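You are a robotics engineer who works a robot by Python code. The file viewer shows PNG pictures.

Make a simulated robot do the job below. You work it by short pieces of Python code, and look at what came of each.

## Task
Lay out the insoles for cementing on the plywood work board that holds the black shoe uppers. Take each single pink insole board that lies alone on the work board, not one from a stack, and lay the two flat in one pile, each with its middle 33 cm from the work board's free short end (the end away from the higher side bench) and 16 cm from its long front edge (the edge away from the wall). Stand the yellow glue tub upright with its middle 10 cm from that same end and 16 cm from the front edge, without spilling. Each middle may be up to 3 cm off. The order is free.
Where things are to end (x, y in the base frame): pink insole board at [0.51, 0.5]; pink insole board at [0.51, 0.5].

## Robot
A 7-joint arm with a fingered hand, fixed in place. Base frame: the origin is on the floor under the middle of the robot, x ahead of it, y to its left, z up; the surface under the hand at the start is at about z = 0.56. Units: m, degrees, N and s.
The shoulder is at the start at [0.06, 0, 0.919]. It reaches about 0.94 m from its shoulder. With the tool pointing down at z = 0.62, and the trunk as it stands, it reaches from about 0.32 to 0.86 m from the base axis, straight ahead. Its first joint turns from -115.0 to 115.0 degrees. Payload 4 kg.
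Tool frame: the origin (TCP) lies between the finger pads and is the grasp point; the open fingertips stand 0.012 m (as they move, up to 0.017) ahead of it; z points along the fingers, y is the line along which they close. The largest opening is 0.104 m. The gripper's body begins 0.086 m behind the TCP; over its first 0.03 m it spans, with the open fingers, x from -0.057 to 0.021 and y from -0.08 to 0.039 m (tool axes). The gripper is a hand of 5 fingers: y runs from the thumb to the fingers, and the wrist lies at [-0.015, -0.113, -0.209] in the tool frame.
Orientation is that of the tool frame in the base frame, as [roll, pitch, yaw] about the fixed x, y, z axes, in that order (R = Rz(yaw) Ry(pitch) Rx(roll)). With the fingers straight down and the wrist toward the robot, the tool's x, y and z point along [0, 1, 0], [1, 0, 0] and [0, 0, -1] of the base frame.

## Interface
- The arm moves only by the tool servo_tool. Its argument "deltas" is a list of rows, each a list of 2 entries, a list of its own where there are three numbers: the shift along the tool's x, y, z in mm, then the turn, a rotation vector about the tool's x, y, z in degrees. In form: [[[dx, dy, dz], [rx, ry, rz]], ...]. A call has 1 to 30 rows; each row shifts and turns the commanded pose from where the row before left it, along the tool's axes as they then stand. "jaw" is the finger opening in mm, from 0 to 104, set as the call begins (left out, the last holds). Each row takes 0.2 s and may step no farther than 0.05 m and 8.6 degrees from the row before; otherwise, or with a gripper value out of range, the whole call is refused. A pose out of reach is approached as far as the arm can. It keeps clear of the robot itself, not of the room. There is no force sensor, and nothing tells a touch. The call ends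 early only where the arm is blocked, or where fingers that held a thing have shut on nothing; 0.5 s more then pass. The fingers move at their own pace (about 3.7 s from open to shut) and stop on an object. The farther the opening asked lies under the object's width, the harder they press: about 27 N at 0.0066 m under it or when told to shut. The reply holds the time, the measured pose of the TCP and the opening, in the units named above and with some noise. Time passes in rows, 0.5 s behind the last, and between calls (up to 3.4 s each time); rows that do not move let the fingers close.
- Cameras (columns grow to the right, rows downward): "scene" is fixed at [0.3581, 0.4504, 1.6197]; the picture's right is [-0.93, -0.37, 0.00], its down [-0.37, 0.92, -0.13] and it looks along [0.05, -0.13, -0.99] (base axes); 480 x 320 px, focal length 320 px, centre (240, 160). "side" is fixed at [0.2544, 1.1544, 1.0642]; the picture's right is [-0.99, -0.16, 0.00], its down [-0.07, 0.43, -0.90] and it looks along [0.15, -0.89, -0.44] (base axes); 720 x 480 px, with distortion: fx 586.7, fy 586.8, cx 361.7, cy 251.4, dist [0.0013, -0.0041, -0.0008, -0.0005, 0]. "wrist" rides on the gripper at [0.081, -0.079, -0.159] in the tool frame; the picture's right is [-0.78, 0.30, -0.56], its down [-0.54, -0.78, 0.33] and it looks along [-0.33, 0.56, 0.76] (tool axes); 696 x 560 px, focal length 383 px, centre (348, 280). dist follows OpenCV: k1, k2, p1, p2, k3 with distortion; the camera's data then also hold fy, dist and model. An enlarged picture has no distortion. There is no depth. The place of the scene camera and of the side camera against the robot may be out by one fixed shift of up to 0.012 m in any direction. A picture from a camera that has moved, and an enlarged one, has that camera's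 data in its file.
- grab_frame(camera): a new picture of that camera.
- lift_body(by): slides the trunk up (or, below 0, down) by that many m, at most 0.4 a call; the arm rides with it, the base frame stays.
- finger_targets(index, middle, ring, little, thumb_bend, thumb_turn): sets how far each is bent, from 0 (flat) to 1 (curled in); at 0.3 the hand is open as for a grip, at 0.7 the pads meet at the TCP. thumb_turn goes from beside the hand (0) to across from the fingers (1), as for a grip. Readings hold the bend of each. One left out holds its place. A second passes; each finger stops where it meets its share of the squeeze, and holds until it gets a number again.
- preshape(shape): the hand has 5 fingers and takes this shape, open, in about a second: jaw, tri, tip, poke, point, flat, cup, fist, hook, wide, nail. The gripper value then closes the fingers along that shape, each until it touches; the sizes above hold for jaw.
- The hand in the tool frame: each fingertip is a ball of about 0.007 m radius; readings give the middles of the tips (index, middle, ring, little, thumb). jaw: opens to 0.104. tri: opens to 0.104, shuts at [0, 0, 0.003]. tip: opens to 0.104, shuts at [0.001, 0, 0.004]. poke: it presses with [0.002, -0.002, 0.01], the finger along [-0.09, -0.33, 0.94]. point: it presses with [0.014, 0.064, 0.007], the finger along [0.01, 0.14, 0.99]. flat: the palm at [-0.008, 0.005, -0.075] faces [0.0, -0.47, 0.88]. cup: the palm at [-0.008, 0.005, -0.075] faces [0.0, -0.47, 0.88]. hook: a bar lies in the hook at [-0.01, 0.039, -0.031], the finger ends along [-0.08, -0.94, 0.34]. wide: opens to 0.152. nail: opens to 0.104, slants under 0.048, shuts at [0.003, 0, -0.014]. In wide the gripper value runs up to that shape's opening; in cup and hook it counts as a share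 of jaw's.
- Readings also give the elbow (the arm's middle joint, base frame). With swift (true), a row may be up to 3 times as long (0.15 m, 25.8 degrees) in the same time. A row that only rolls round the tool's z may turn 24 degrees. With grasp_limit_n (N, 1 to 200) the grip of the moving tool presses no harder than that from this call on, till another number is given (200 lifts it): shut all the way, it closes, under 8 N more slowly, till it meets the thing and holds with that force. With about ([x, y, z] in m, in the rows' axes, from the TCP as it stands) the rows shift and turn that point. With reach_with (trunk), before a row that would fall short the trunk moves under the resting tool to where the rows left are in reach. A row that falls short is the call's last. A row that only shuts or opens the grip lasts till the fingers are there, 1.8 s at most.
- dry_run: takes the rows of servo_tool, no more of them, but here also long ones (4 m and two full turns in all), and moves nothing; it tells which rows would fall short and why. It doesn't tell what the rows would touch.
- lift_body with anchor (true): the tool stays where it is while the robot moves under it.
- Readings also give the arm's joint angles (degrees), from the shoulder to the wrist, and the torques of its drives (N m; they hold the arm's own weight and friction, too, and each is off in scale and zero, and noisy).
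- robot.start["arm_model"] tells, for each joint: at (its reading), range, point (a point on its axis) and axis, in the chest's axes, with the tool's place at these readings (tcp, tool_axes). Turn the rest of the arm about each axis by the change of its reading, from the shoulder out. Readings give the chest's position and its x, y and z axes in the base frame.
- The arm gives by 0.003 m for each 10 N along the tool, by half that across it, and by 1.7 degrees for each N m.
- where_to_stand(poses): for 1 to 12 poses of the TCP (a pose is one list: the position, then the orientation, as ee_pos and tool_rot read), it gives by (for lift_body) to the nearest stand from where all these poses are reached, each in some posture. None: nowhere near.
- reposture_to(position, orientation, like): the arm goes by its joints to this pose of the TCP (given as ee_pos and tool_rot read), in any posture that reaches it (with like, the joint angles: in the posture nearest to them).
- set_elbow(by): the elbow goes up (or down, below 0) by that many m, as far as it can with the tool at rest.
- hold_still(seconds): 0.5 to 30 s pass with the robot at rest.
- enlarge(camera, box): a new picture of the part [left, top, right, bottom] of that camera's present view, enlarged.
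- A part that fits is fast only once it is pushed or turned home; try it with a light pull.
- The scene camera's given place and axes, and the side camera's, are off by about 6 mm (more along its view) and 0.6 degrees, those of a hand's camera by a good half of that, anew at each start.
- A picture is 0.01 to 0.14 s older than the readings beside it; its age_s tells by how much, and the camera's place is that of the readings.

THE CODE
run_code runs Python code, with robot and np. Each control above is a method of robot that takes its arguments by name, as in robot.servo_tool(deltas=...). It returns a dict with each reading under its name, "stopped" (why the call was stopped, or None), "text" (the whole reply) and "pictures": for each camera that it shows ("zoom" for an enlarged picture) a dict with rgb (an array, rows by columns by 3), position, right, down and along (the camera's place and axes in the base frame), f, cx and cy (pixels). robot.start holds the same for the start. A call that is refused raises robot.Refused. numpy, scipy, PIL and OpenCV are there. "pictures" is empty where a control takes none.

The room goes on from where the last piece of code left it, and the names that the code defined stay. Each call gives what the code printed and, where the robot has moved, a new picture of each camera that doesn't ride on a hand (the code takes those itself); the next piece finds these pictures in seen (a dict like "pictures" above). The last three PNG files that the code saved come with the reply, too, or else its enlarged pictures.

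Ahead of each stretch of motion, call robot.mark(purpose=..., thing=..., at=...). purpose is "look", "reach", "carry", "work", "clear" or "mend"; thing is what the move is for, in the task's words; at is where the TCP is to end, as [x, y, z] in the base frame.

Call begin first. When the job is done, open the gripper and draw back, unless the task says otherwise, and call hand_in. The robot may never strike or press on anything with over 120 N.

Request:
begin()

```text
The code runs in /workdir/runs/start0.
t: 0.0
ee_pos: [0.6517, 0.1348, 0.9044]
tool_rot: [-179.9, 0.1, 90.0]
opening: 0.1038
shape: jaw
bend: [0.3, 0.3, 0.3, 0.3, 0.3, 0.97]
fingertips: [[0.0064, 0.0584, 0.0025], [-0.0114, 0.0592, 0.0045], [-0.0279, 0.0586, 0.0006], [-0.0438, 0.0565, -0.0192], [0.0008, -0.0586, 0.0017]]
joint angles: [-6.2, 27.5, 11.2, 81.8, -23.5, 36.9, 29.0]
joint torques: [0.44, -11.42, 1.31, -9.49, -0.2, -0.59, -0.05]
elbow: [0.2205, 0.018, 1.2281]
trunk travel left (down, up): [-0.499, 0.491]
chest position: [0.0013, 0.001, 0.919]
chest axes: [[1.0, 0.0004, -0.0016], [-0.0004, 1.0, -0.001], [0.0016, 0.001, 1.0]]
at 0 s; pictures: scene, side
```

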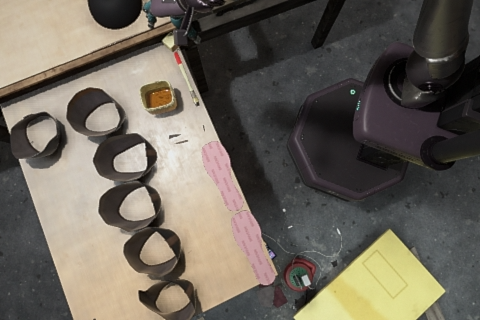

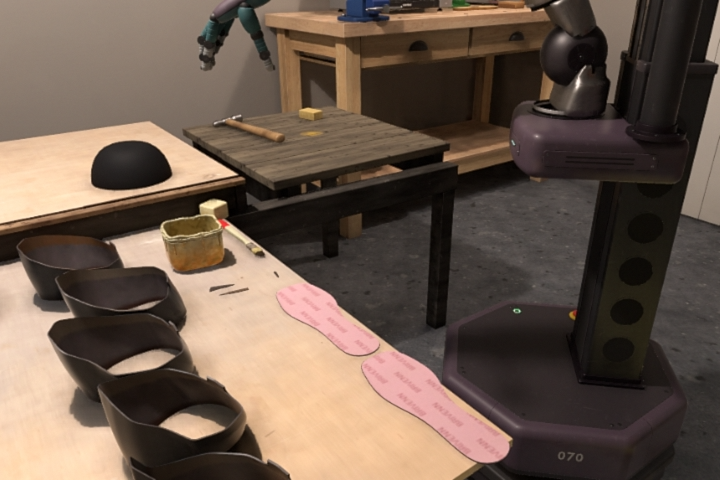

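```python
from PIL import Image
import json
print(robot.start.keys())
print(robot.start['arm_model'])
for k,v in robot.start['pictures'].items():
    print(k,{a:b for a,b in v.items() if a!='rgb'})
def save(p,name,scale=1):
    im=Image.fromarray(np.asarray(p['rgb']).astype(np.uint8))
    if scale!=1: im=im.resize((int(im.width*scale),int(im.height*scale)),Image.LANCZOS)
    im.save(name)
save(robot.start['pictures']['scene'],'scene0.png',3)
r=robot.grab_frame(camera='wrist')
print(r['text']); print({a:b for a,b in r['pictures']['wrist'].items() if a!='rgb'})
save(r['pictures']['wrist'],'w0.png')
w0=r['pictures']['wrist']
save(robot.start['pictures']['side'],'side0.png',2)
```

```text
dict_keys(['stopped', 'text', 't', 'ee_pos', 'tool_rot', 'opening', 'shape', 'bend', 'fingertips', 'joint angles', 'joint torques', 'elbow', 'trunk travel left (down, up)', 'chest position', 'chest axes', 'pictures', 'arm_model'])
{'at': [-6.18, 27.53, 11.24, 81.84, -23.46, 36.87, 29.04], 'range': [[-112.0, 112.0], [-18.0, 155.0], [-147.0, 147.0], [2.0, 152.0], [-164.0, 164.0], [-115.0, 115.0], [-172.0, 172.0]], 'point': [[0.0587, -0.0008, -0.0998], [0.0585, -0.0009, 0.0002], [0.1066, 0.0043, 0.0934], [0.2189, 0.0162, 0.3109], [0.3198, 0.0489, 0.2749], [0.5342, 0.1184, 0.1985], [0.5764, 0.1185, 0.1427]], 'axis': [[0.0016, 0.001, -1.0], [-0.1077, 0.9942, 0.0008], [0.4581, 0.0489, 0.8876], [-0.2776, 0.9564, 0.0906], [0.9009, 0.2919, -0.3211], [-0.3875, 0.8744, -0.2922], [0.6035, 0.001, -0.7973]], 'slides': [False, False, False, False, False, False, False], 'tcp': [0.6481, 0.1336, -0.0105], 'tool_axes': [[-0.0004, 1.0, 0.0009], [1.0, 0.0004, 0.0021], [0.0021, 0.0009, -1.0]]}
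scene {'position': array([0.3581, 0.4504, 1.6197]), 'right': array([-0.9287, -0.3708,  0.    ]), 'down': array([-0.3674,  0.9202, -0.1347]), 'along': array([ 0.05  , -0.1251, -0.9909]), 'f': 320.2, 'cx': 240.0, 'cy': 160.0, 'age_s': 0.03}
wrist {'position': array([0.5722, 0.2167, 1.0637]), 'right': array([ 0.2956, -0.7752,  0.5583]), 'down': array([-0.7771, -0.535 , -0.3315]), 'along': array([ 0.5557, -0.3358, -0.7606]), 'f': 383.0, 'cx': 348.0, 'cy': 280.0, 'age_s': 0.036}
side {'position': array([0.2544, 1.1544, 1.0642]), 'right': array([-0.9867, -0.1627,  0.    ]), 'down': array([-0.0712,  0.4319, -0.8991]), 'along': array([ 0.1463, -0.8871, -0.4377]), 'f': 586.7, 'cx': 361.7, 'cy': 251.4, 'fy': 586.8, 'dist': array([ 0.0013, -0.0041, -0.0008, -0.0005,  0.    ]), 'model': 'radial', 'age_s': 0.026}
taken
{'position': array([0.5722, 0.2167, 1.0637]), 'right': array([ 0.2956, -0.7752,  0.5583]), 'down': array([-0.7771, -0.535 , -0.3315]), 'along': array([ 0.5557, -0.3358, -0.7606]), 'f': 383.0, 'cx': 348.0, 'cy': 280.0, 'age_s': 0.036}
at 0 s; pictures: scene0.png, w0.png, side0.png
```

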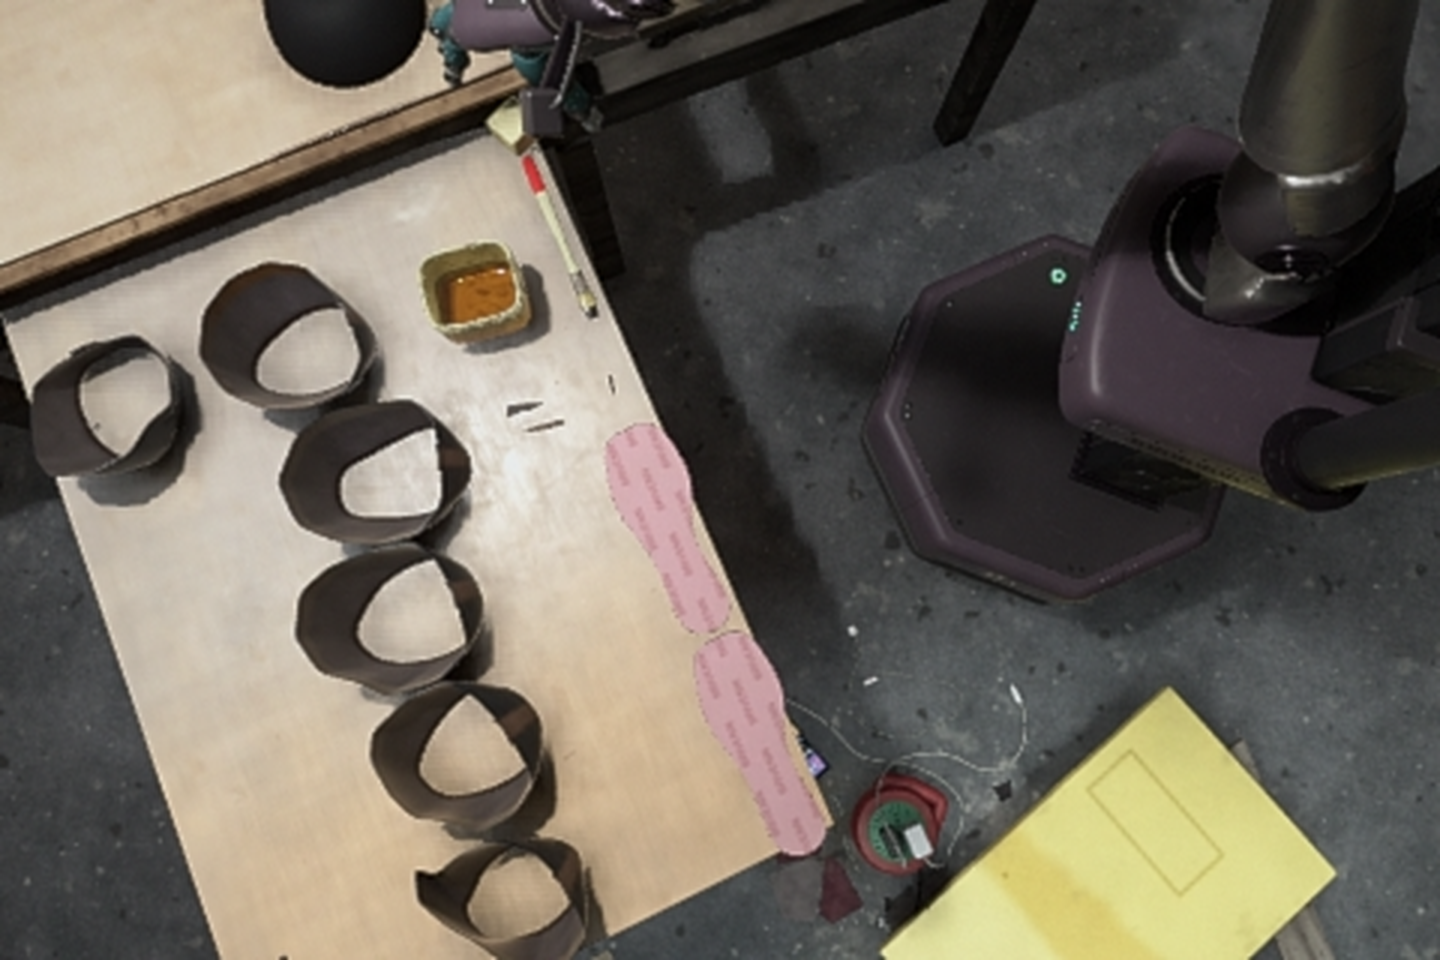

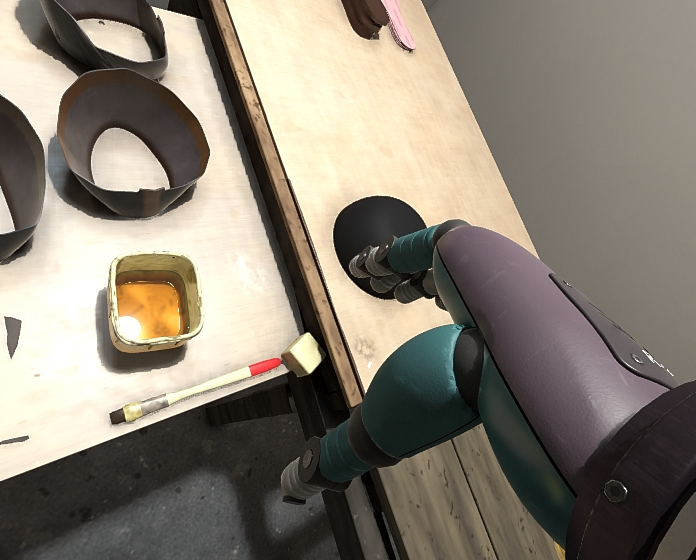

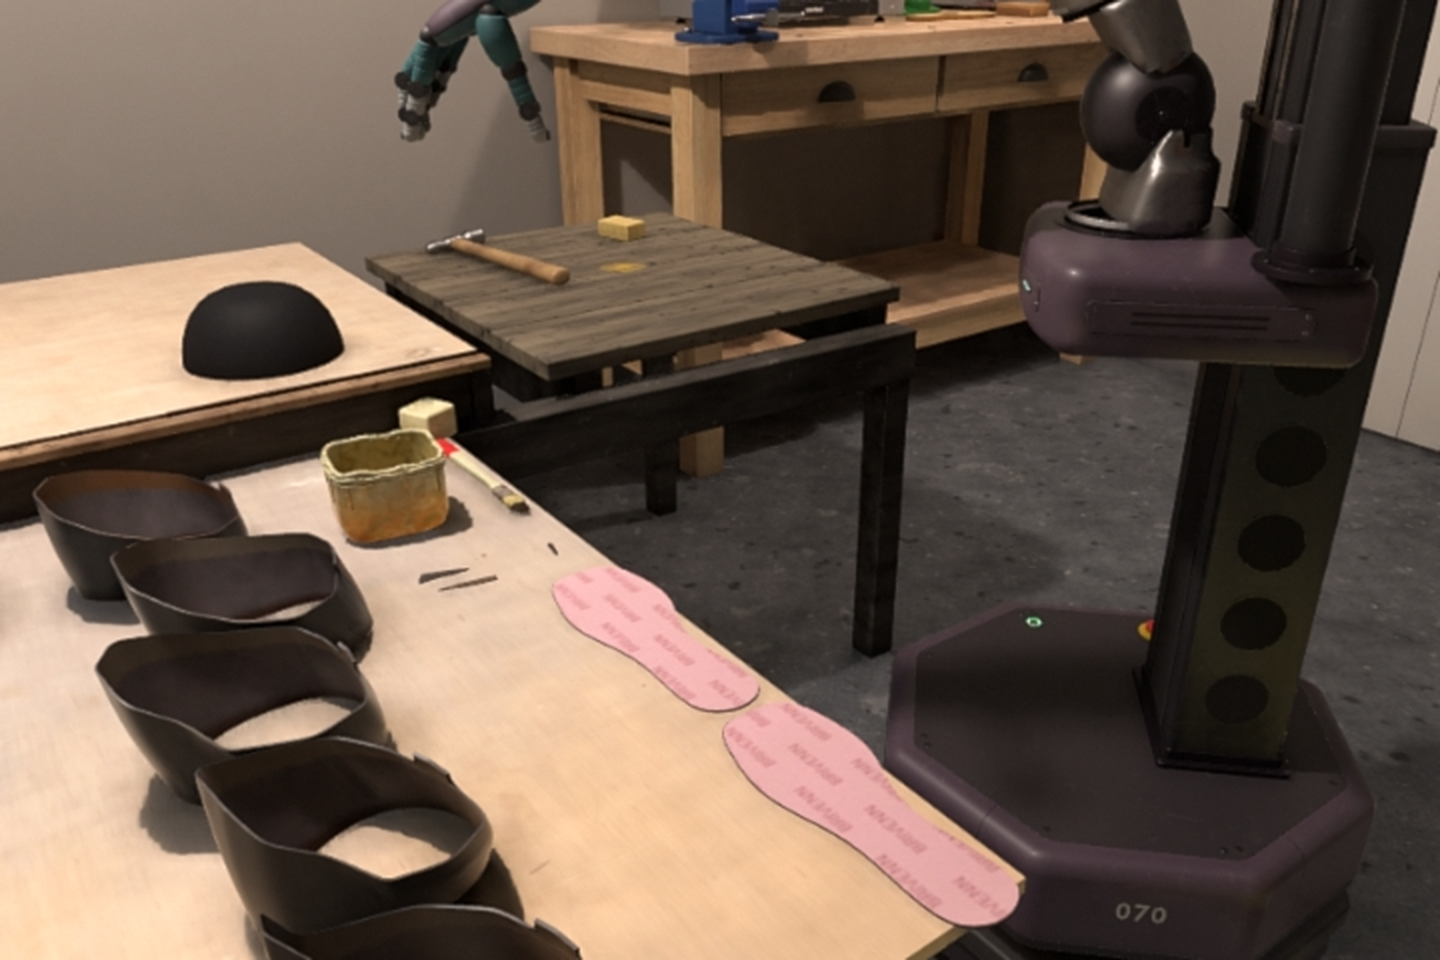

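```python
Z={}
def zoom(cam,box,name):
    r=robot.enlarge(camera=cam,box=box); p=r['pictures']['zoom']; Z[name]=p; save(p,name+'.png')
    print(name,p['rgb'].shape,{a:b for a,b in p.items() if a!='rgb'}); return p
zoom('side',[340,330,530,480],'sB')
zoom('side',[260,260,400,370],'sA')
zoom('scene',[170,130,320,300],'cAB')
```

```text
sB (482, 720, 3) {'position': array([0.2544, 1.1544, 1.0642]), 'right': array([-0.9867, -0.1627,  0.    ]), 'down': array([-0.0712,  0.4319, -0.8991]), 'along': array([ 0.1463, -0.8871, -0.4377]), 'f': 1883.0, 'cx': 124.4, 'cy': -252.4, 'age_s': 0.026}
sA (482, 720, 3) {'position': array([0.2544, 1.1544, 1.0642]), 'right': array([-0.9867, -0.1627,  0.    ]), 'down': array([-0.0712,  0.4319, -0.8991]), 'along': array([ 0.1463, -0.8871, -0.4377]), 'f': 2570.9, 'cx': 498.6, 'cy': -37.9, 'age_s': 0.026}
cAB (320, 480, 3) {'position': array([0.3581, 0.4504, 1.6197]), 'right': array([-0.9287, -0.3708,  0.    ]), 'down': array([-0.3674,  0.9202, -0.1347]), 'along': array([ 0.05  , -0.1251, -0.9909]), 'f': 602.6, 'cx': 230.6, 'cy': 56.5, 'age_s': 0.03}
at 0 s; pictures: sB.png, sA.png, cAB.png
```

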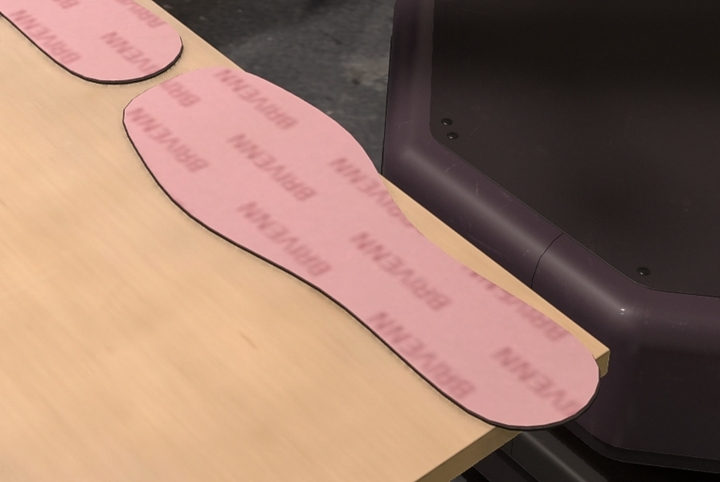

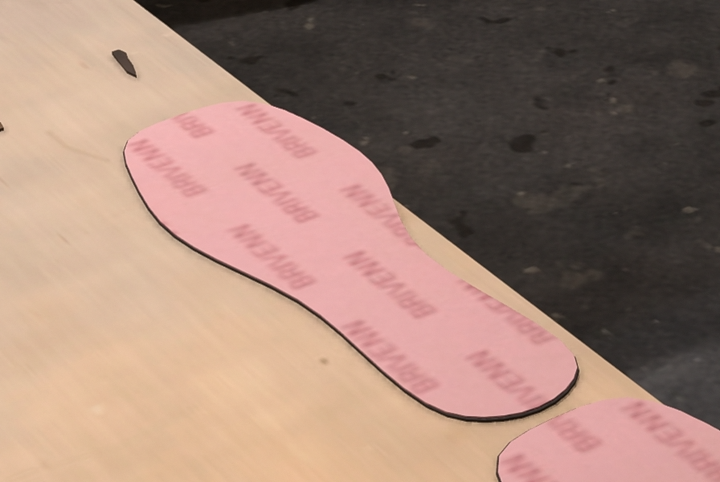

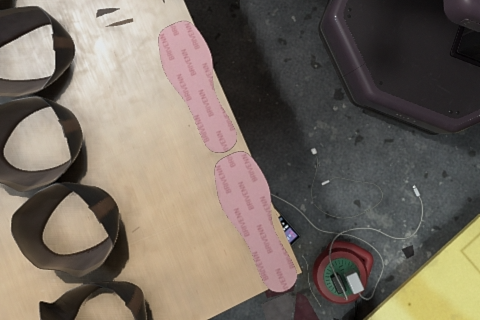

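```python
zoom('scene',[185,135,275,215],'cA')
zoom('scene',[210,205,300,290],'cB')
zoom('scene',[125,50,225,150],'cT')
for n in ['cA','cB','cT']: save(Z[n],n+'.png',2)
```

```text
cA (320, 480, 3) {'position': array([0.3581, 0.4504, 1.6197]), 'right': array([-0.9287, -0.3708,  0.    ]), 'down': array([-0.3674,  0.9202, -0.1347]), 'along': array([ 0.05  , -0.1251, -0.9909]), 'f': 1280.6, 'cx': 280.0, 'cy': 100.0, 'age_s': 0.03}
cB (320, 480, 3) {'position': array([0.3581, 0.4504, 1.6197]), 'right': array([-0.9287, -0.3708,  0.    ]), 'down': array([-0.3674,  0.9202, -0.1347]), 'along': array([ 0.05  , -0.1251, -0.9909]), 'f': 1205.3, 'cx': 183.5, 'cy': -169.4, 'age_s': 0.03}
cT (320, 480, 3) {'position': array([0.3581, 0.4504, 1.6197]), 'right': array([-0.9287, -0.3708,  0.    ]), 'down': array([-0.3674,  0.9202, -0.1347]), 'along': array([ 0.05  , -0.1251, -0.9909]), 'f': 1024.5, 'cx': 448.0, 'cy': 352.0, 'age_s': 0.03}
at 0 s; pictures: cA.png, cB.png, cT.png
```

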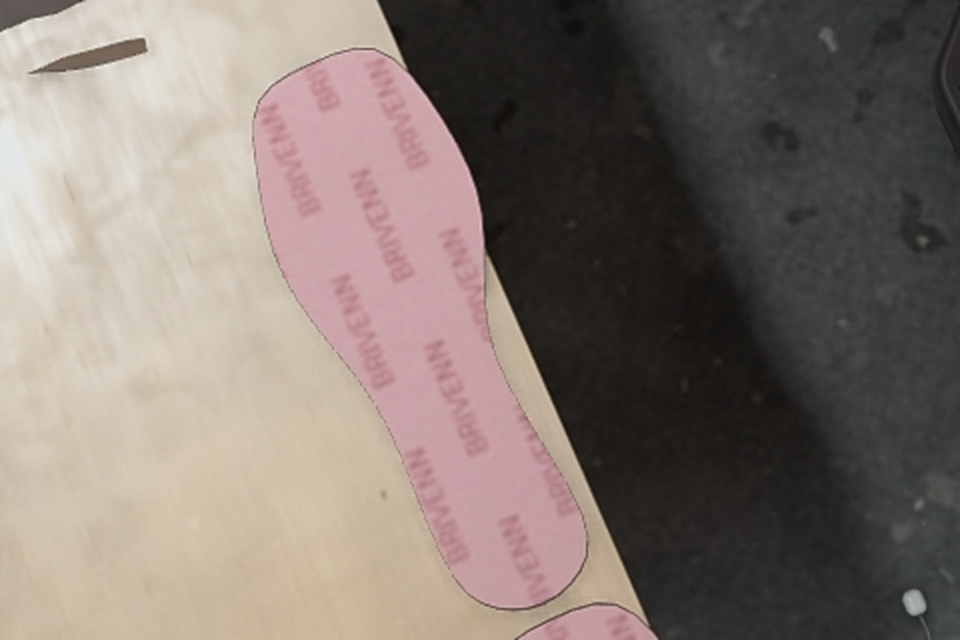

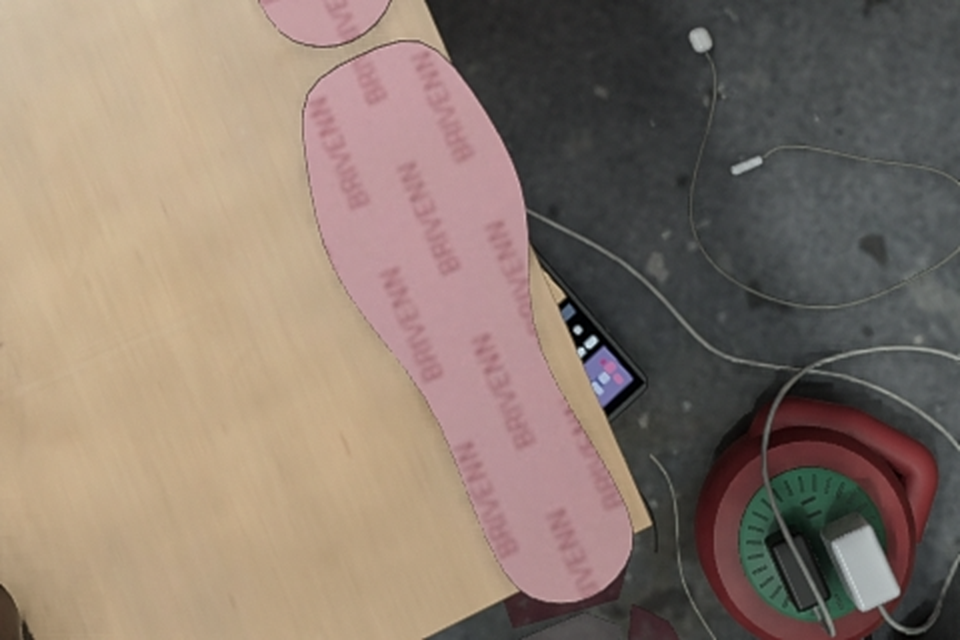

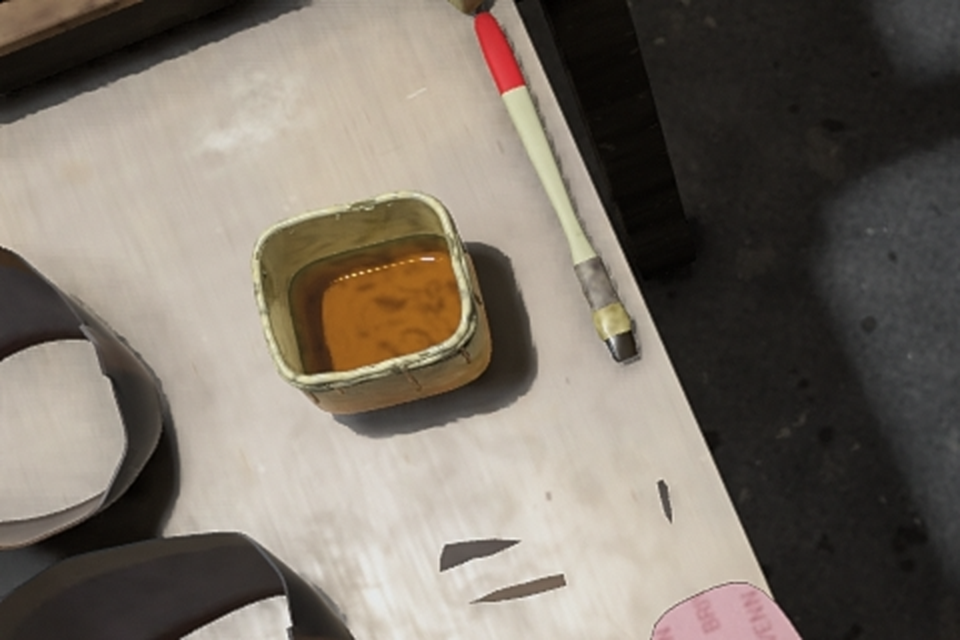

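```python
zoom('side',[140,190,300,300],'sT')
zoom('wrist',[0,230,240,450],'wT')
```

```text
sT (482, 720, 3) {'position': array([0.2544, 1.1544, 1.0642]), 'right': array([-0.9867, -0.1627,  0.    ]), 'down': array([-0.0712,  0.4319, -0.8991]), 'along': array([ 0.1463, -0.8871, -0.4377]), 'f': 2570.9, 'cx': 980.3, 'cy': 268.9, 'age_s': 0.026}
wT (560, 696, 3) {'position': array([0.5722, 0.2167, 1.0637]), 'right': array([ 0.2956, -0.7752,  0.5583]), 'down': array([-0.7771, -0.535 , -0.3315]), 'along': array([ 0.5557, -0.3358, -0.7606]), 'f': 974.9, 'cx': 885.8, 'cy': 127.3, 'age_s': 0.036}
at 0 s; pictures: sT.png, wT.png
```

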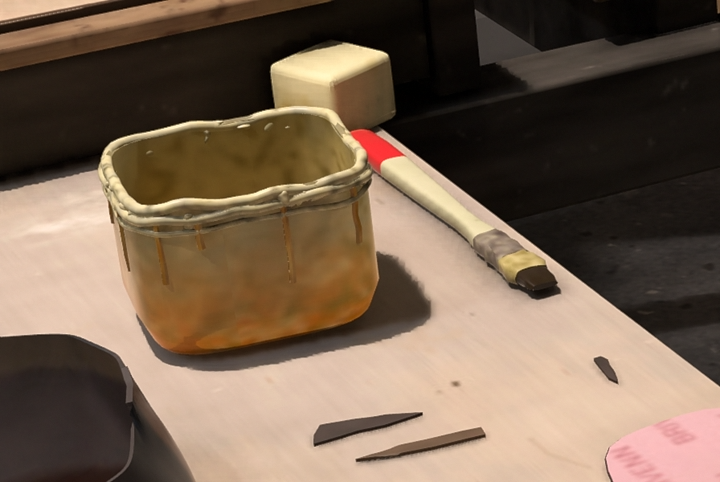

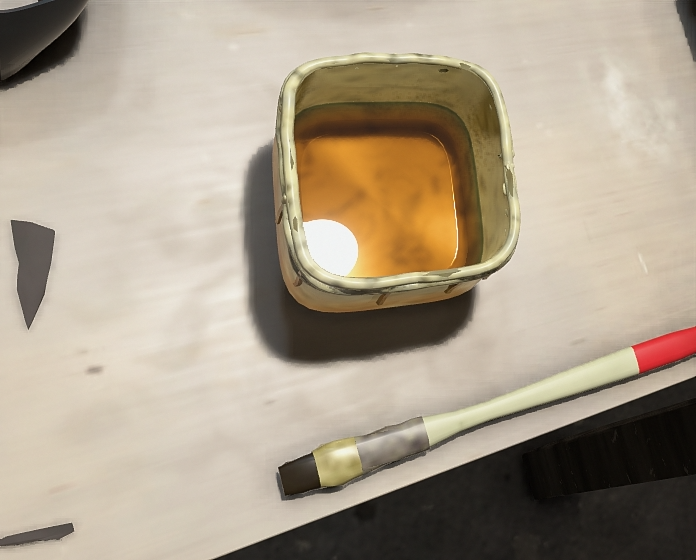

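```python
def ray(p,u,v):
    d=p['right']*(u-p['cx'])/p['f']+p['down']*(v-p['cy'])/p.get('fy',p['f'])+p['along']
    return np.array(p['position']),d/np.linalg.norm(d)
def onz(p,u,v,z):
    o,d=ray(p,u,v); return o+d*(z-o[2])/d[2]
def proj(p,X):
    q=np.asarray(X)-p['position']; z=q@p['along']
    return np.stack([q@p['right']/z*p['f']+p['cx'], q@p['down']/z*p.get('fy',p['f'])+p['cy']],-1)
def tri(obs):
    A=np.zeros((3,3));b=np.zeros(3);rs=[]
    for p,u,v in obs:
        o,d=ray(p,u,v);M=np.eye(3)-np.outer(d,d);A+=M;b+=M@o;rs.append((o,M))
    X=np.linalg.solve(A,b); return X,[round(float(np.linalg.norm(M@(X-o))),4) for o,M in rs]
np.set_printoptions(precision=4,suppress=True)
pts={'scrap1tip':[(Z['cT'],521/2,541/2),(Z['sT'],423,413),(Z['wT'],28,329)],
'spot':[(Z['cT'],548/2,496/2),(Z['sT'],456,384),(Z['wT'],95,370)],
'scrap1c':[(Z['cT'],440/2,571/2),(Z['sT'],314,445),(Z['wT'],11,221)],
'scrap3':[(Z['cT'],671/2,522/2),(Z['sT'],617,383)],
'corner':[(Z['cB'],652/2,524/2),(Z['sB'],609,350)],
'spotA':[(Z['cA'],384/2,494/2),(Z['sA'],324,361)],
'brushred':[(Z['cT'],514/2,90/2),(Z['sT'],390,159),(Z['wT'],636,359)],
}
for k,o in pts.items():
    print(k,*tri(o))
    if len(o)==3:
        print('   ',tri(o[:2]),tri(o[1:]),tri([o[0],o[2]]))
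```

```text
scrap1tip [0.6231 0.3073 0.564 ] [0.0043, 0.0037, 0.0014]
    (array([0.6222, 0.3092, 0.5658]), [0.0038, 0.0038]) (array([0.6216, 0.3054, 0.5634]), [0.0017, 0.0017]) (array([0.626 , 0.3081, 0.5575]), [0.0023, 0.0023])
spot [0.6194 0.2797 0.5629] [0.0044, 0.0039, 0.0013]
    (array([0.6188, 0.2815, 0.5644]), [0.004, 0.004]) (array([0.6179, 0.278 , 0.5622]), [0.0018, 0.0018]) (array([0.6221, 0.2803, 0.5579]), [0.0024, 0.0024])
scrap1c [0.6561 0.3376 0.5635] [0.0046, 0.0034, 0.0016]
    (array([0.6555, 0.3395, 0.5653]), [0.0038, 0.0038]) (array([0.6545, 0.3357, 0.5629]), [0.0012, 0.0012]) (array([0.6594, 0.3388, 0.5557]), [0.0026, 0.0026])
scrap3 [0.5536 0.2706 0.5646] [0.0035, 0.0035]
corner [0.1647 0.6128 0.5675] [0.0003, 0.0003]
spotA [0.4311 0.4563 0.566 ] [0.0021, 0.0021]
brushred [0.7209 0.0844 0.5725] [0.0041, 0.0031, 0.0011]
    (array([0.7217, 0.0841, 0.5723]), [0.0036, 0.0036]) (array([0.7189, 0.0842, 0.5721]), [0.0011, 0.0011]) (array([0.7146, 0.0923, 0.5968]), [0.0024, 0.0024])
at 0 s; pictures: none, as the robot has not moved
```

```python
import cv2
def topdown(p,z,x0,x1,y0,y1,res=0.001,grid=0.05):
    # image: right = +x , up = +y
    xs=np.arange(x0,x1,res); ys=np.arange(y1,y0,-res)
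    X,Y=np.meshgrid(xs,ys); P=np.stack([X,Y,np.full_like(X,z)],-1)
    uv=proj(p,P).astype(np.float32)
    im=cv2.remap(np.asarray(p['rgb']).astype(np.uint8),uv[...,0]-0.5,uv[...,1]-0.5,cv2.INTER_CUBIC)
    im=np.ascontiguousarray(im)
    if grid:
        ov=im.copy()
        for gx in np.arange(np.ceil(x0/grid)*grid,x1,grid):
            c=int(round((gx-x0)/res)); cv2.line(ov,(c,0),(c,im.shape[0]),(0,120,255),1); cv2.putText(im,'%.2f'%gx,(c+2,12),0,0.4,(0,255,255),1);cv2.putText(ov,'%.2f'%gx,(c+2,12),0,0.4,(0,255,255),1)
        for gy in np.arange(np.ceil(y0/grid)*grid,y1,grid):
            c=int(round((y1-gy)/res)); cv2.line(ov,(0,c),(im.shape[1],c),(0,120,255),1); cv2.putText(im,'%.2f'%gy,(2,c-2),0,0.4,(0,255,255),1);cv2.putText(ov,'%.2f'%gy,(2,c-2),0,0.4,(0,255,255),1)
        im=cv2.addWeighted(im,0.65,ov,0.35,0)
    return im
S0=robot.start['pictures']
Image.fromarray(topdown(S0['scene'],0.563,0.05,1.15,-0.05,1.0)).save('td1.png')
Image.fromarray(topdown(S0['side'],0.563,0.05,1.15,-0.05,1.0)).save('td2.png')
```

```text
at 0 s; pictures: td1.png, td2.png
```

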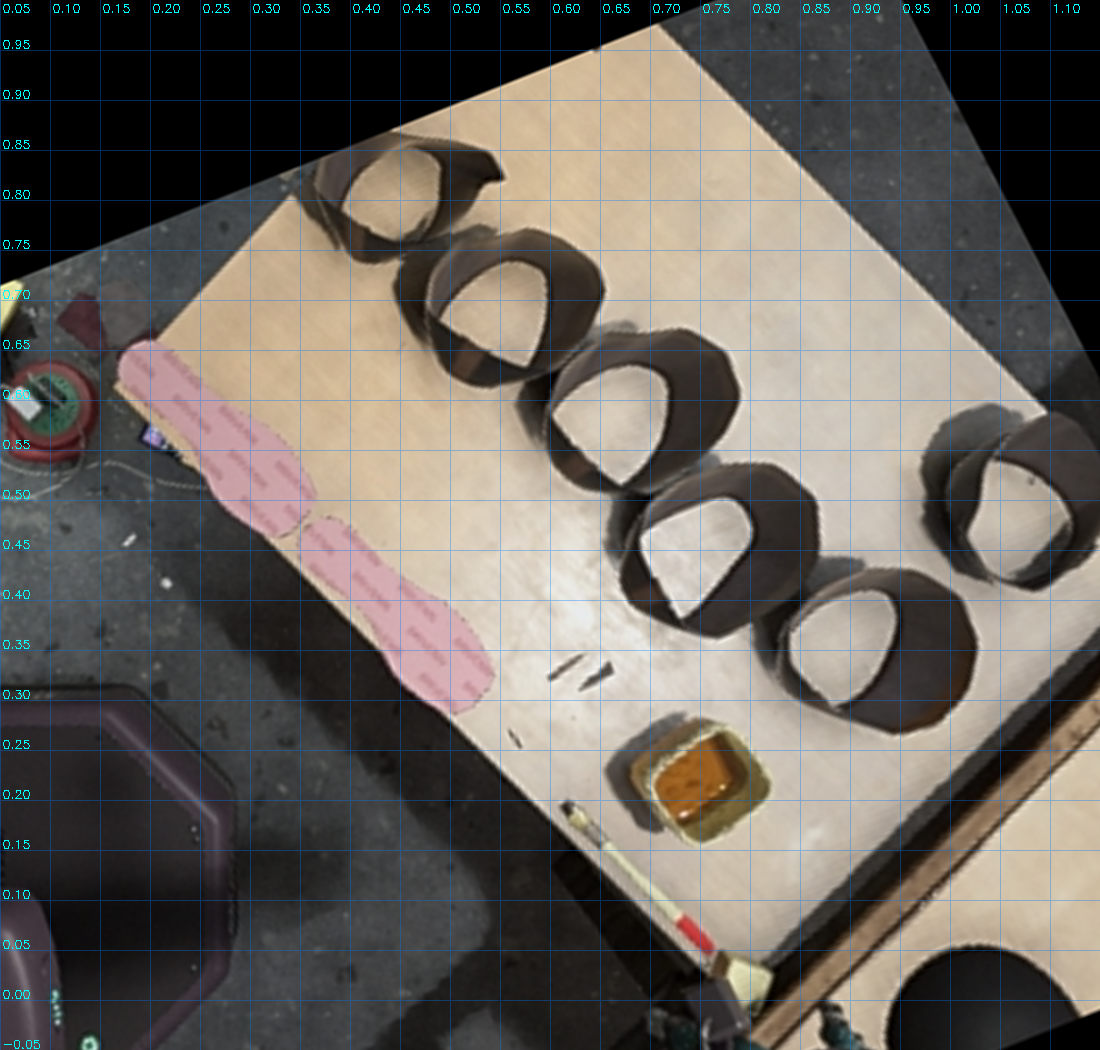

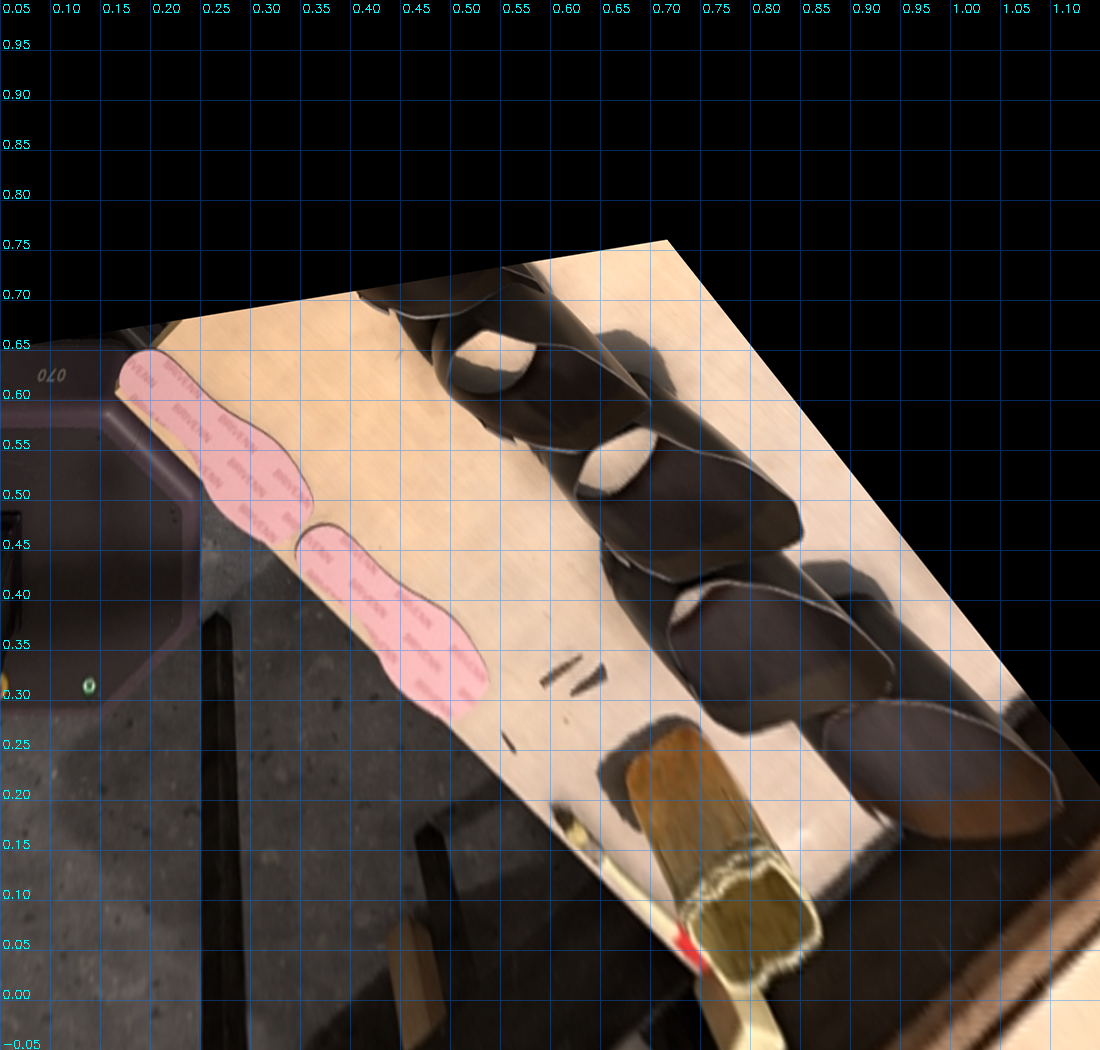

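```python
zoom('side',[185,10,290,80],'sH')
zoom('wrist',[265,420,365,520],'wTh')
zoom('wrist',[340,220,450,320],'wF')
```

```text
sH (482, 720, 3) {'position': array([0.2544, 1.1544, 1.0642]), 'right': array([-0.9867, -0.1627,  0.    ]), 'down': array([-0.0712,  0.4319, -0.8991]), 'along': array([ 0.1463, -0.8871, -0.4377]), 'f': 4026.1, 'cx': 1211.2, 'cy': 1655.4, 'age_s': 0.026}
wTh (560, 696, 3) {'position': array([0.5722, 0.2167, 1.0637]), 'right': array([ 0.2956, -0.7752,  0.5583]), 'down': array([-0.7771, -0.535 , -0.3315]), 'along': array([ 0.5557, -0.3358, -0.7606]), 'f': 2144.8, 'cx': 532.8, 'cy': -784.0, 'age_s': 0.036}
wF (560, 696, 3) {'position': array([0.5722, 0.2167, 1.0637]), 'right': array([ 0.2956, -0.7752,  0.5583]), 'down': array([-0.7771, -0.535 , -0.3315]), 'along': array([ 0.5557, -0.3358, -0.7606]), 'f': 2144.8, 'cx': 84.8, 'cy': 336.0, 'age_s': 0.036}
at 0 s; pictures: sH.png, wTh.png, wF.png
```

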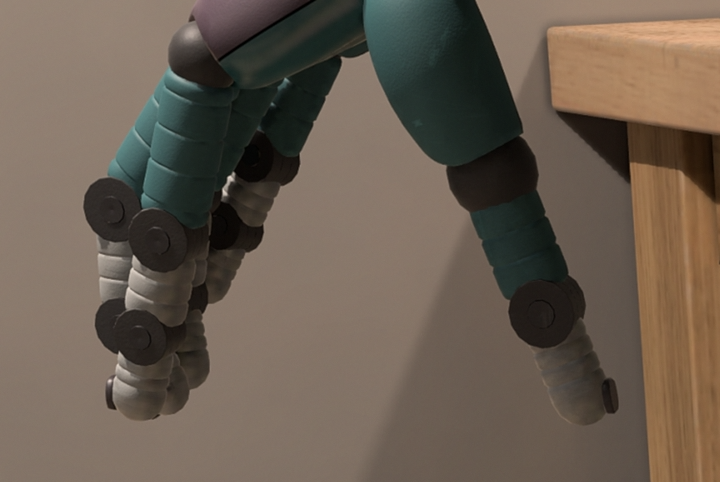

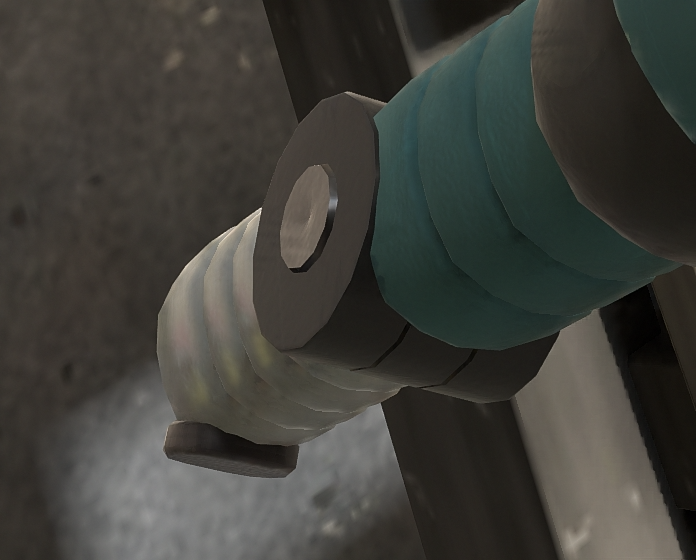

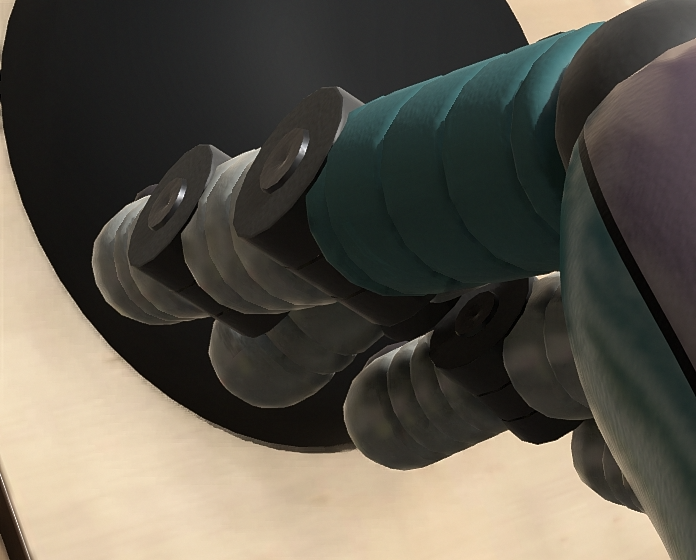

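```python
def pinkmask(p):
    im=np.asarray(p['rgb']).astype(np.float32); im=cv2.GaussianBlur(im,(0,0),0.8)
    R,G,B=im[...,0],im[...,1],im[...,2]
    m=((B-G)>-6)&((R-G)>22)&(R>110)
    m=cv2.morphologyEx(m.astype(np.uint8),cv2.MORPH_OPEN,np.ones((3,3),np.uint8))
    return m
def outline(p,z,seed=None):
    m=pinkmask(p); cs,_=cv2.findContours(m,cv2.RETR_EXTERNAL,cv2.CHAIN_APPROX_NONE)
    c=max(cs,key=cv2.contourArea)[:,0,:]+0.5
    return np.array([onz(p,u,v,z) for u,v in c])
def describe(P):
    c=(P[:,:2]*1000).astype(np.float32); M=cv2.moments(c); cen=np.array([M['m10'],M['m01']])/M['m00']/1000
    th=0.5*np.arctan2(2*M['mu11'],M['mu20']-M['mu02']); a=np.array([np.cos(th),np.sin(th)]); b=np.array([-a[1],a[0]])
    s=(P[:,:2]-cen)@a; t=(P[:,:2]-cen)@b
    print('centroid',cen,'angle',np.degrees(th),'len',s.min(),s.max(),'area',M['m00'])
    for s0 in np.arange(-0.13,0.12,0.01):
        k=abs(s-s0)<0.0012
        if k.sum()>1: print('  s %.3f  t %.4f %.4f  w %.4f'%(s0,t[k].min(),t[k].max(),np.ptp(t[k])))
    return cen,a,b
O={}
for n in ['cA','cB','sA','sB']:
    O[n]=outline(Z[n],0.566); print(n); describe(O[n])
# board edges
for cam,pp in [('scene',[(Z['cB'],652/2,524/2),(Z['cT'],512/2,0),(Z['cB'],424/2,639/2)]),('side',[(Z['sB'],609,350),(Z['sT'],385,128),(Z['sB'],416,481)])]:
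    C,F,E=[onz(*q,0.563) for q in pp]; print(cam,C,np.degrees(np.arctan2(*(F-C)[1::-1])),np.degrees(np.arctan2(*(E-C)[1::-1])))
print(onz(Z['wT'],208,559,0.563),onz(Z['wT'],696,374,0.563),onz(w0,0,480,0.563))
```

```text
cA
centroid [0.4514 0.3817] angle -45.25701527453752 len -0.13217381575269782 0.1113180214311348 area 15495.16903612623
  s -0.130  t -0.0147 0.0107  w 0.0255
  s -0.120  t -0.0269 0.0216  w 0.0484
  s -0.110  t -0.0302 0.0255  w 0.0557
  s -0.100  t -0.0311 0.0269  w 0.0581
  s -0.090  t -0.0304 0.0273  w 0.0577
  s -0.080  t -0.0287 0.0276  w 0.0562
  s -0.070  t -0.0273 0.0273  w 0.0546
  s -0.060  t -0.0260 0.0272  w 0.0532
  s -0.050  t -0.0245 0.0272  w 0.0517
  s -0.040  t -0.0239 0.0279  w 0.0518
  s -0.030  t -0.0242 0.0290  w 0.0532
  s -0.020  t -0.0255 0.0316  w 0.0571
  s -0.010  t -0.0282 0.0338  w 0.0620
  s -0.000  t -0.0323 0.0367  w 0.0690
  s 0.010  t -0.0365 0.0396  w 0.0761
  s 0.020  t -0.0396 0.0421  w 0.0817
  s 0.030  t -0.0424 0.0433  w 0.0856
  s 0.040  t -0.0437 0.0436  w 0.0873
  s 0.050  t -0.0437 0.0429  w 0.0866
  s 0.060  t -0.0427 0.0413  w 0.0840
  s 0.070  t -0.0413 0.0395  w 0.0808
  s 0.080  t -0.0397 0.0368  w 0.0764
  s 0.090  t -0.0368 0.0337  w 0.0705
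  s 0.100  t -0.0328 0.0296  w 0.0624
  s 0.110  t -0.0213 0.0158  w 0.0370
cB
centroid [0.2729 0.5581] angle -45.32394182449907 len -0.13222559166476325 0.11128866340989381 area 15411.619126215111
  s -0.130  t -0.0165 0.0108  w 0.0274
  s -0.120  t -0.0275 0.0228  w 0.0503
  s -0.110  t -0.0302 0.0258  w 0.0559
  s -0.100  t -0.0306 0.0269  w 0.0576
  s -0.090  t -0.0300 0.0273  w 0.0573
  s -0.080  t -0.0286 0.0272  w 0.0558
  s -0.070  t -0.0268 0.0272  w 0.0540
  s -0.060  t -0.0254 0.0271  w 0.0525
  s -0.050  t -0.0243 0.0268  w 0.0511
  s -0.040  t -0.0236 0.0275  w 0.0511
  s -0.030  t -0.0237 0.0291  w 0.0528
  s -0.020  t -0.0249 0.0313  w 0.0562
  s -0.010  t -0.0280 0.0336  w 0.0616
  s -0.000  t -0.0319 0.0366  w 0.0685
  s 0.010  t -0.0362 0.0392  w 0.0754
  s 0.020  t -0.0397 0.0415  w 0.0812
  s 0.030  t -0.0423 0.0430  w 0.0852
  s 0.040  t -0.0434 0.0433  w 0.0868
  s 0.050  t -0.0436 0.0429  w 0.0865
  s 0.060  t -0.0425 0.0411  w 0.0836
  s 0.070  t -0.0416 0.0394  w 0.0810
  s 0.080  t -0.0394 0.0371  w 0.0765
  s 0.090  t -0.0367 0.0340  w 0.0707
  s 0.100  t -0.0323 0.0297  w 0.0620
  s 0.110  t -0.0212 0.0181  w 0.0393
sA
centroid [0.4467 0.38  ] angle -45.654306618997715 len -0.12917859064422574 0.10875203622276464 area 15168.051204749383
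  s -0.130  t -0.0051 -0.0003  w 0.0048
  s -0.120  t -0.0263 0.0197  w 0.0460
  s -0.110  t -0.0300 0.0250  w 0.0550
  s -0.100  t -0.0310 0.0267  w 0.0577
  s -0.090  t -0.0305 0.0273  w 0.0578
  s -0.080  t -0.0291 0.0276  w 0.0567
  s -0.070  t -0.0277 0.0273  w 0.0551
  s -0.060  t -0.0260 0.0271  w 0.0531
  s -0.050  t -0.0245 0.0274  w 0.0519
  s -0.040  t -0.0237 0.0278  w 0.0515
  s -0.030  t -0.0235 0.0290  w 0.0525
  s -0.020  t -0.0251 0.0311  w 0.0563
  s -0.010  t -0.0280 0.0342  w 0.0622
  s -0.000  t -0.0316 0.0368  w 0.0683
  s 0.010  t -0.0365 0.0397  w 0.0761
  s 0.020  t -0.0401 0.0420  w 0.0821
  s 0.030  t -0.0425 0.0432  w 0.0857
  s 0.040  t -0.0437 0.0435  w 0.0872
  s 0.050  t -0.0438 0.0428  w 0.0866
  s 0.060  t -0.0428 0.0412  w 0.0840
  s 0.070  t -0.0415 0.0389  w 0.0804
  s 0.080  t -0.0397 0.0363  w 0.0759
  s 0.090  t -0.0369 0.0333  w 0.0702
  s 0.100  t -0.0309 0.0280  w 0.0588
sB
centroid [0.2719 0.5543] angle -45.68345864793504 len -0.12996729095327975 0.10916121816689013 area 15227.093210198916
  s -0.130  t -0.0114 0.0041  w 0.0155
  s -0.120  t -0.0265 0.0202  w 0.0467
  s -0.110  t -0.0299 0.0251  w 0.0550
  s -0.100  t -0.0308 0.0268  w 0.0576
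  s -0.090  t -0.0302 0.0273  w 0.0576
  s -0.080  t -0.0289 0.0275  w 0.0563
  s -0.070  t -0.0274 0.0275  w 0.0549
  s -0.060  t -0.0258 0.0273  w 0.0530
  s -0.050  t -0.0243 0.0270  w 0.0513
  s -0.040  t -0.0236 0.0278  w 0.0514
  s -0.030  t -0.0234 0.0291  w 0.0525
  s -0.020  t -0.0251 0.0313  w 0.0564
  s -0.010  t -0.0278 0.0337  w 0.0615
  s -0.000  t -0.0315 0.0368  w 0.0683
  s 0.010  t -0.0366 0.0398  w 0.0764
  s 0.020  t -0.0405 0.0420  w 0.0826
  s 0.030  t -0.0427 0.0433  w 0.0859
  s 0.040  t -0.0440 0.0437  w 0.0877
  s 0.050  t -0.0441 0.0430  w 0.0871
  s 0.060  t -0.0430 0.0411  w 0.0842
  s 0.070  t -0.0416 0.0392  w 0.0808
  s 0.080  t -0.0396 0.0366  w 0.0762
  s 0.090  t -0.0373 0.0339  w 0.0712
  s 0.100  t -0.0306 0.0282  w 0.0588
  s 0.110  t -0.0112 0.0004  w 0.0116
scene [0.1636 0.6135 0.563 ] -44.63831886393881 47.48377539216913
side [0.1643 0.608  0.563 ] -45.0704282245409 46.930247138465184
[0.5745 0.2037 0.563 ] [0.7306 0.0485 0.563 ] [0.531  0.2477 0.563 ]
at 0 s; pictures: none, as the robot has not moved
```

```python
zoom('side',[450,430,520,476],'sBh')
from scipy.spatial.transform import Rotation as Rot, Slerp
def Rz(yaw): return Rot.from_euler('xyz',[180,0,yaw],degrees=True)
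def pose(r): return np.array(r['ee_pos'],float),Rot.from_euler('xyz',r['tool_rot'],degrees=True)
print(robot.where_to_stand(poses=[[0.421,0.409,0.565,180,0,134.6],[0.244,0.585,0.565,180,0,134.6],[0.48,0.53,0.565,180,0,134.6],[0.74,0.225,0.6,180,0,40],[0.74,0.225,0.6,180,0,130],[0.35,0.655,0.6,180,0,130],[0.35,0.655,0.6,180,0,45]])['text'])
ims=[]
for z in [0.625,0.635]:
    ims.append(np.hstack([topdown(Z[n],z,0.65,0.81,0.15,0.31,res=0.0004,grid=0.02) for n in ['cT','sT','wT']]))
Image.fromarray(np.vstack(ims)).save('tub.png')
```

```text
sBh (482, 720, 3) {'position': array([0.2544, 1.1544, 1.0642]), 'right': array([-0.9867, -0.1627,  0.    ]), 'down': array([-0.0712,  0.4319, -0.8991]), 'along': array([ 0.1463, -0.8871, -0.4377]), 'f': 6019.8, 'cx': -906.5, 'cy': -1829.3, 'age_s': 0.026}
by: None
at 0 s; pictures: scene, side, sBh.png, tub.png
```

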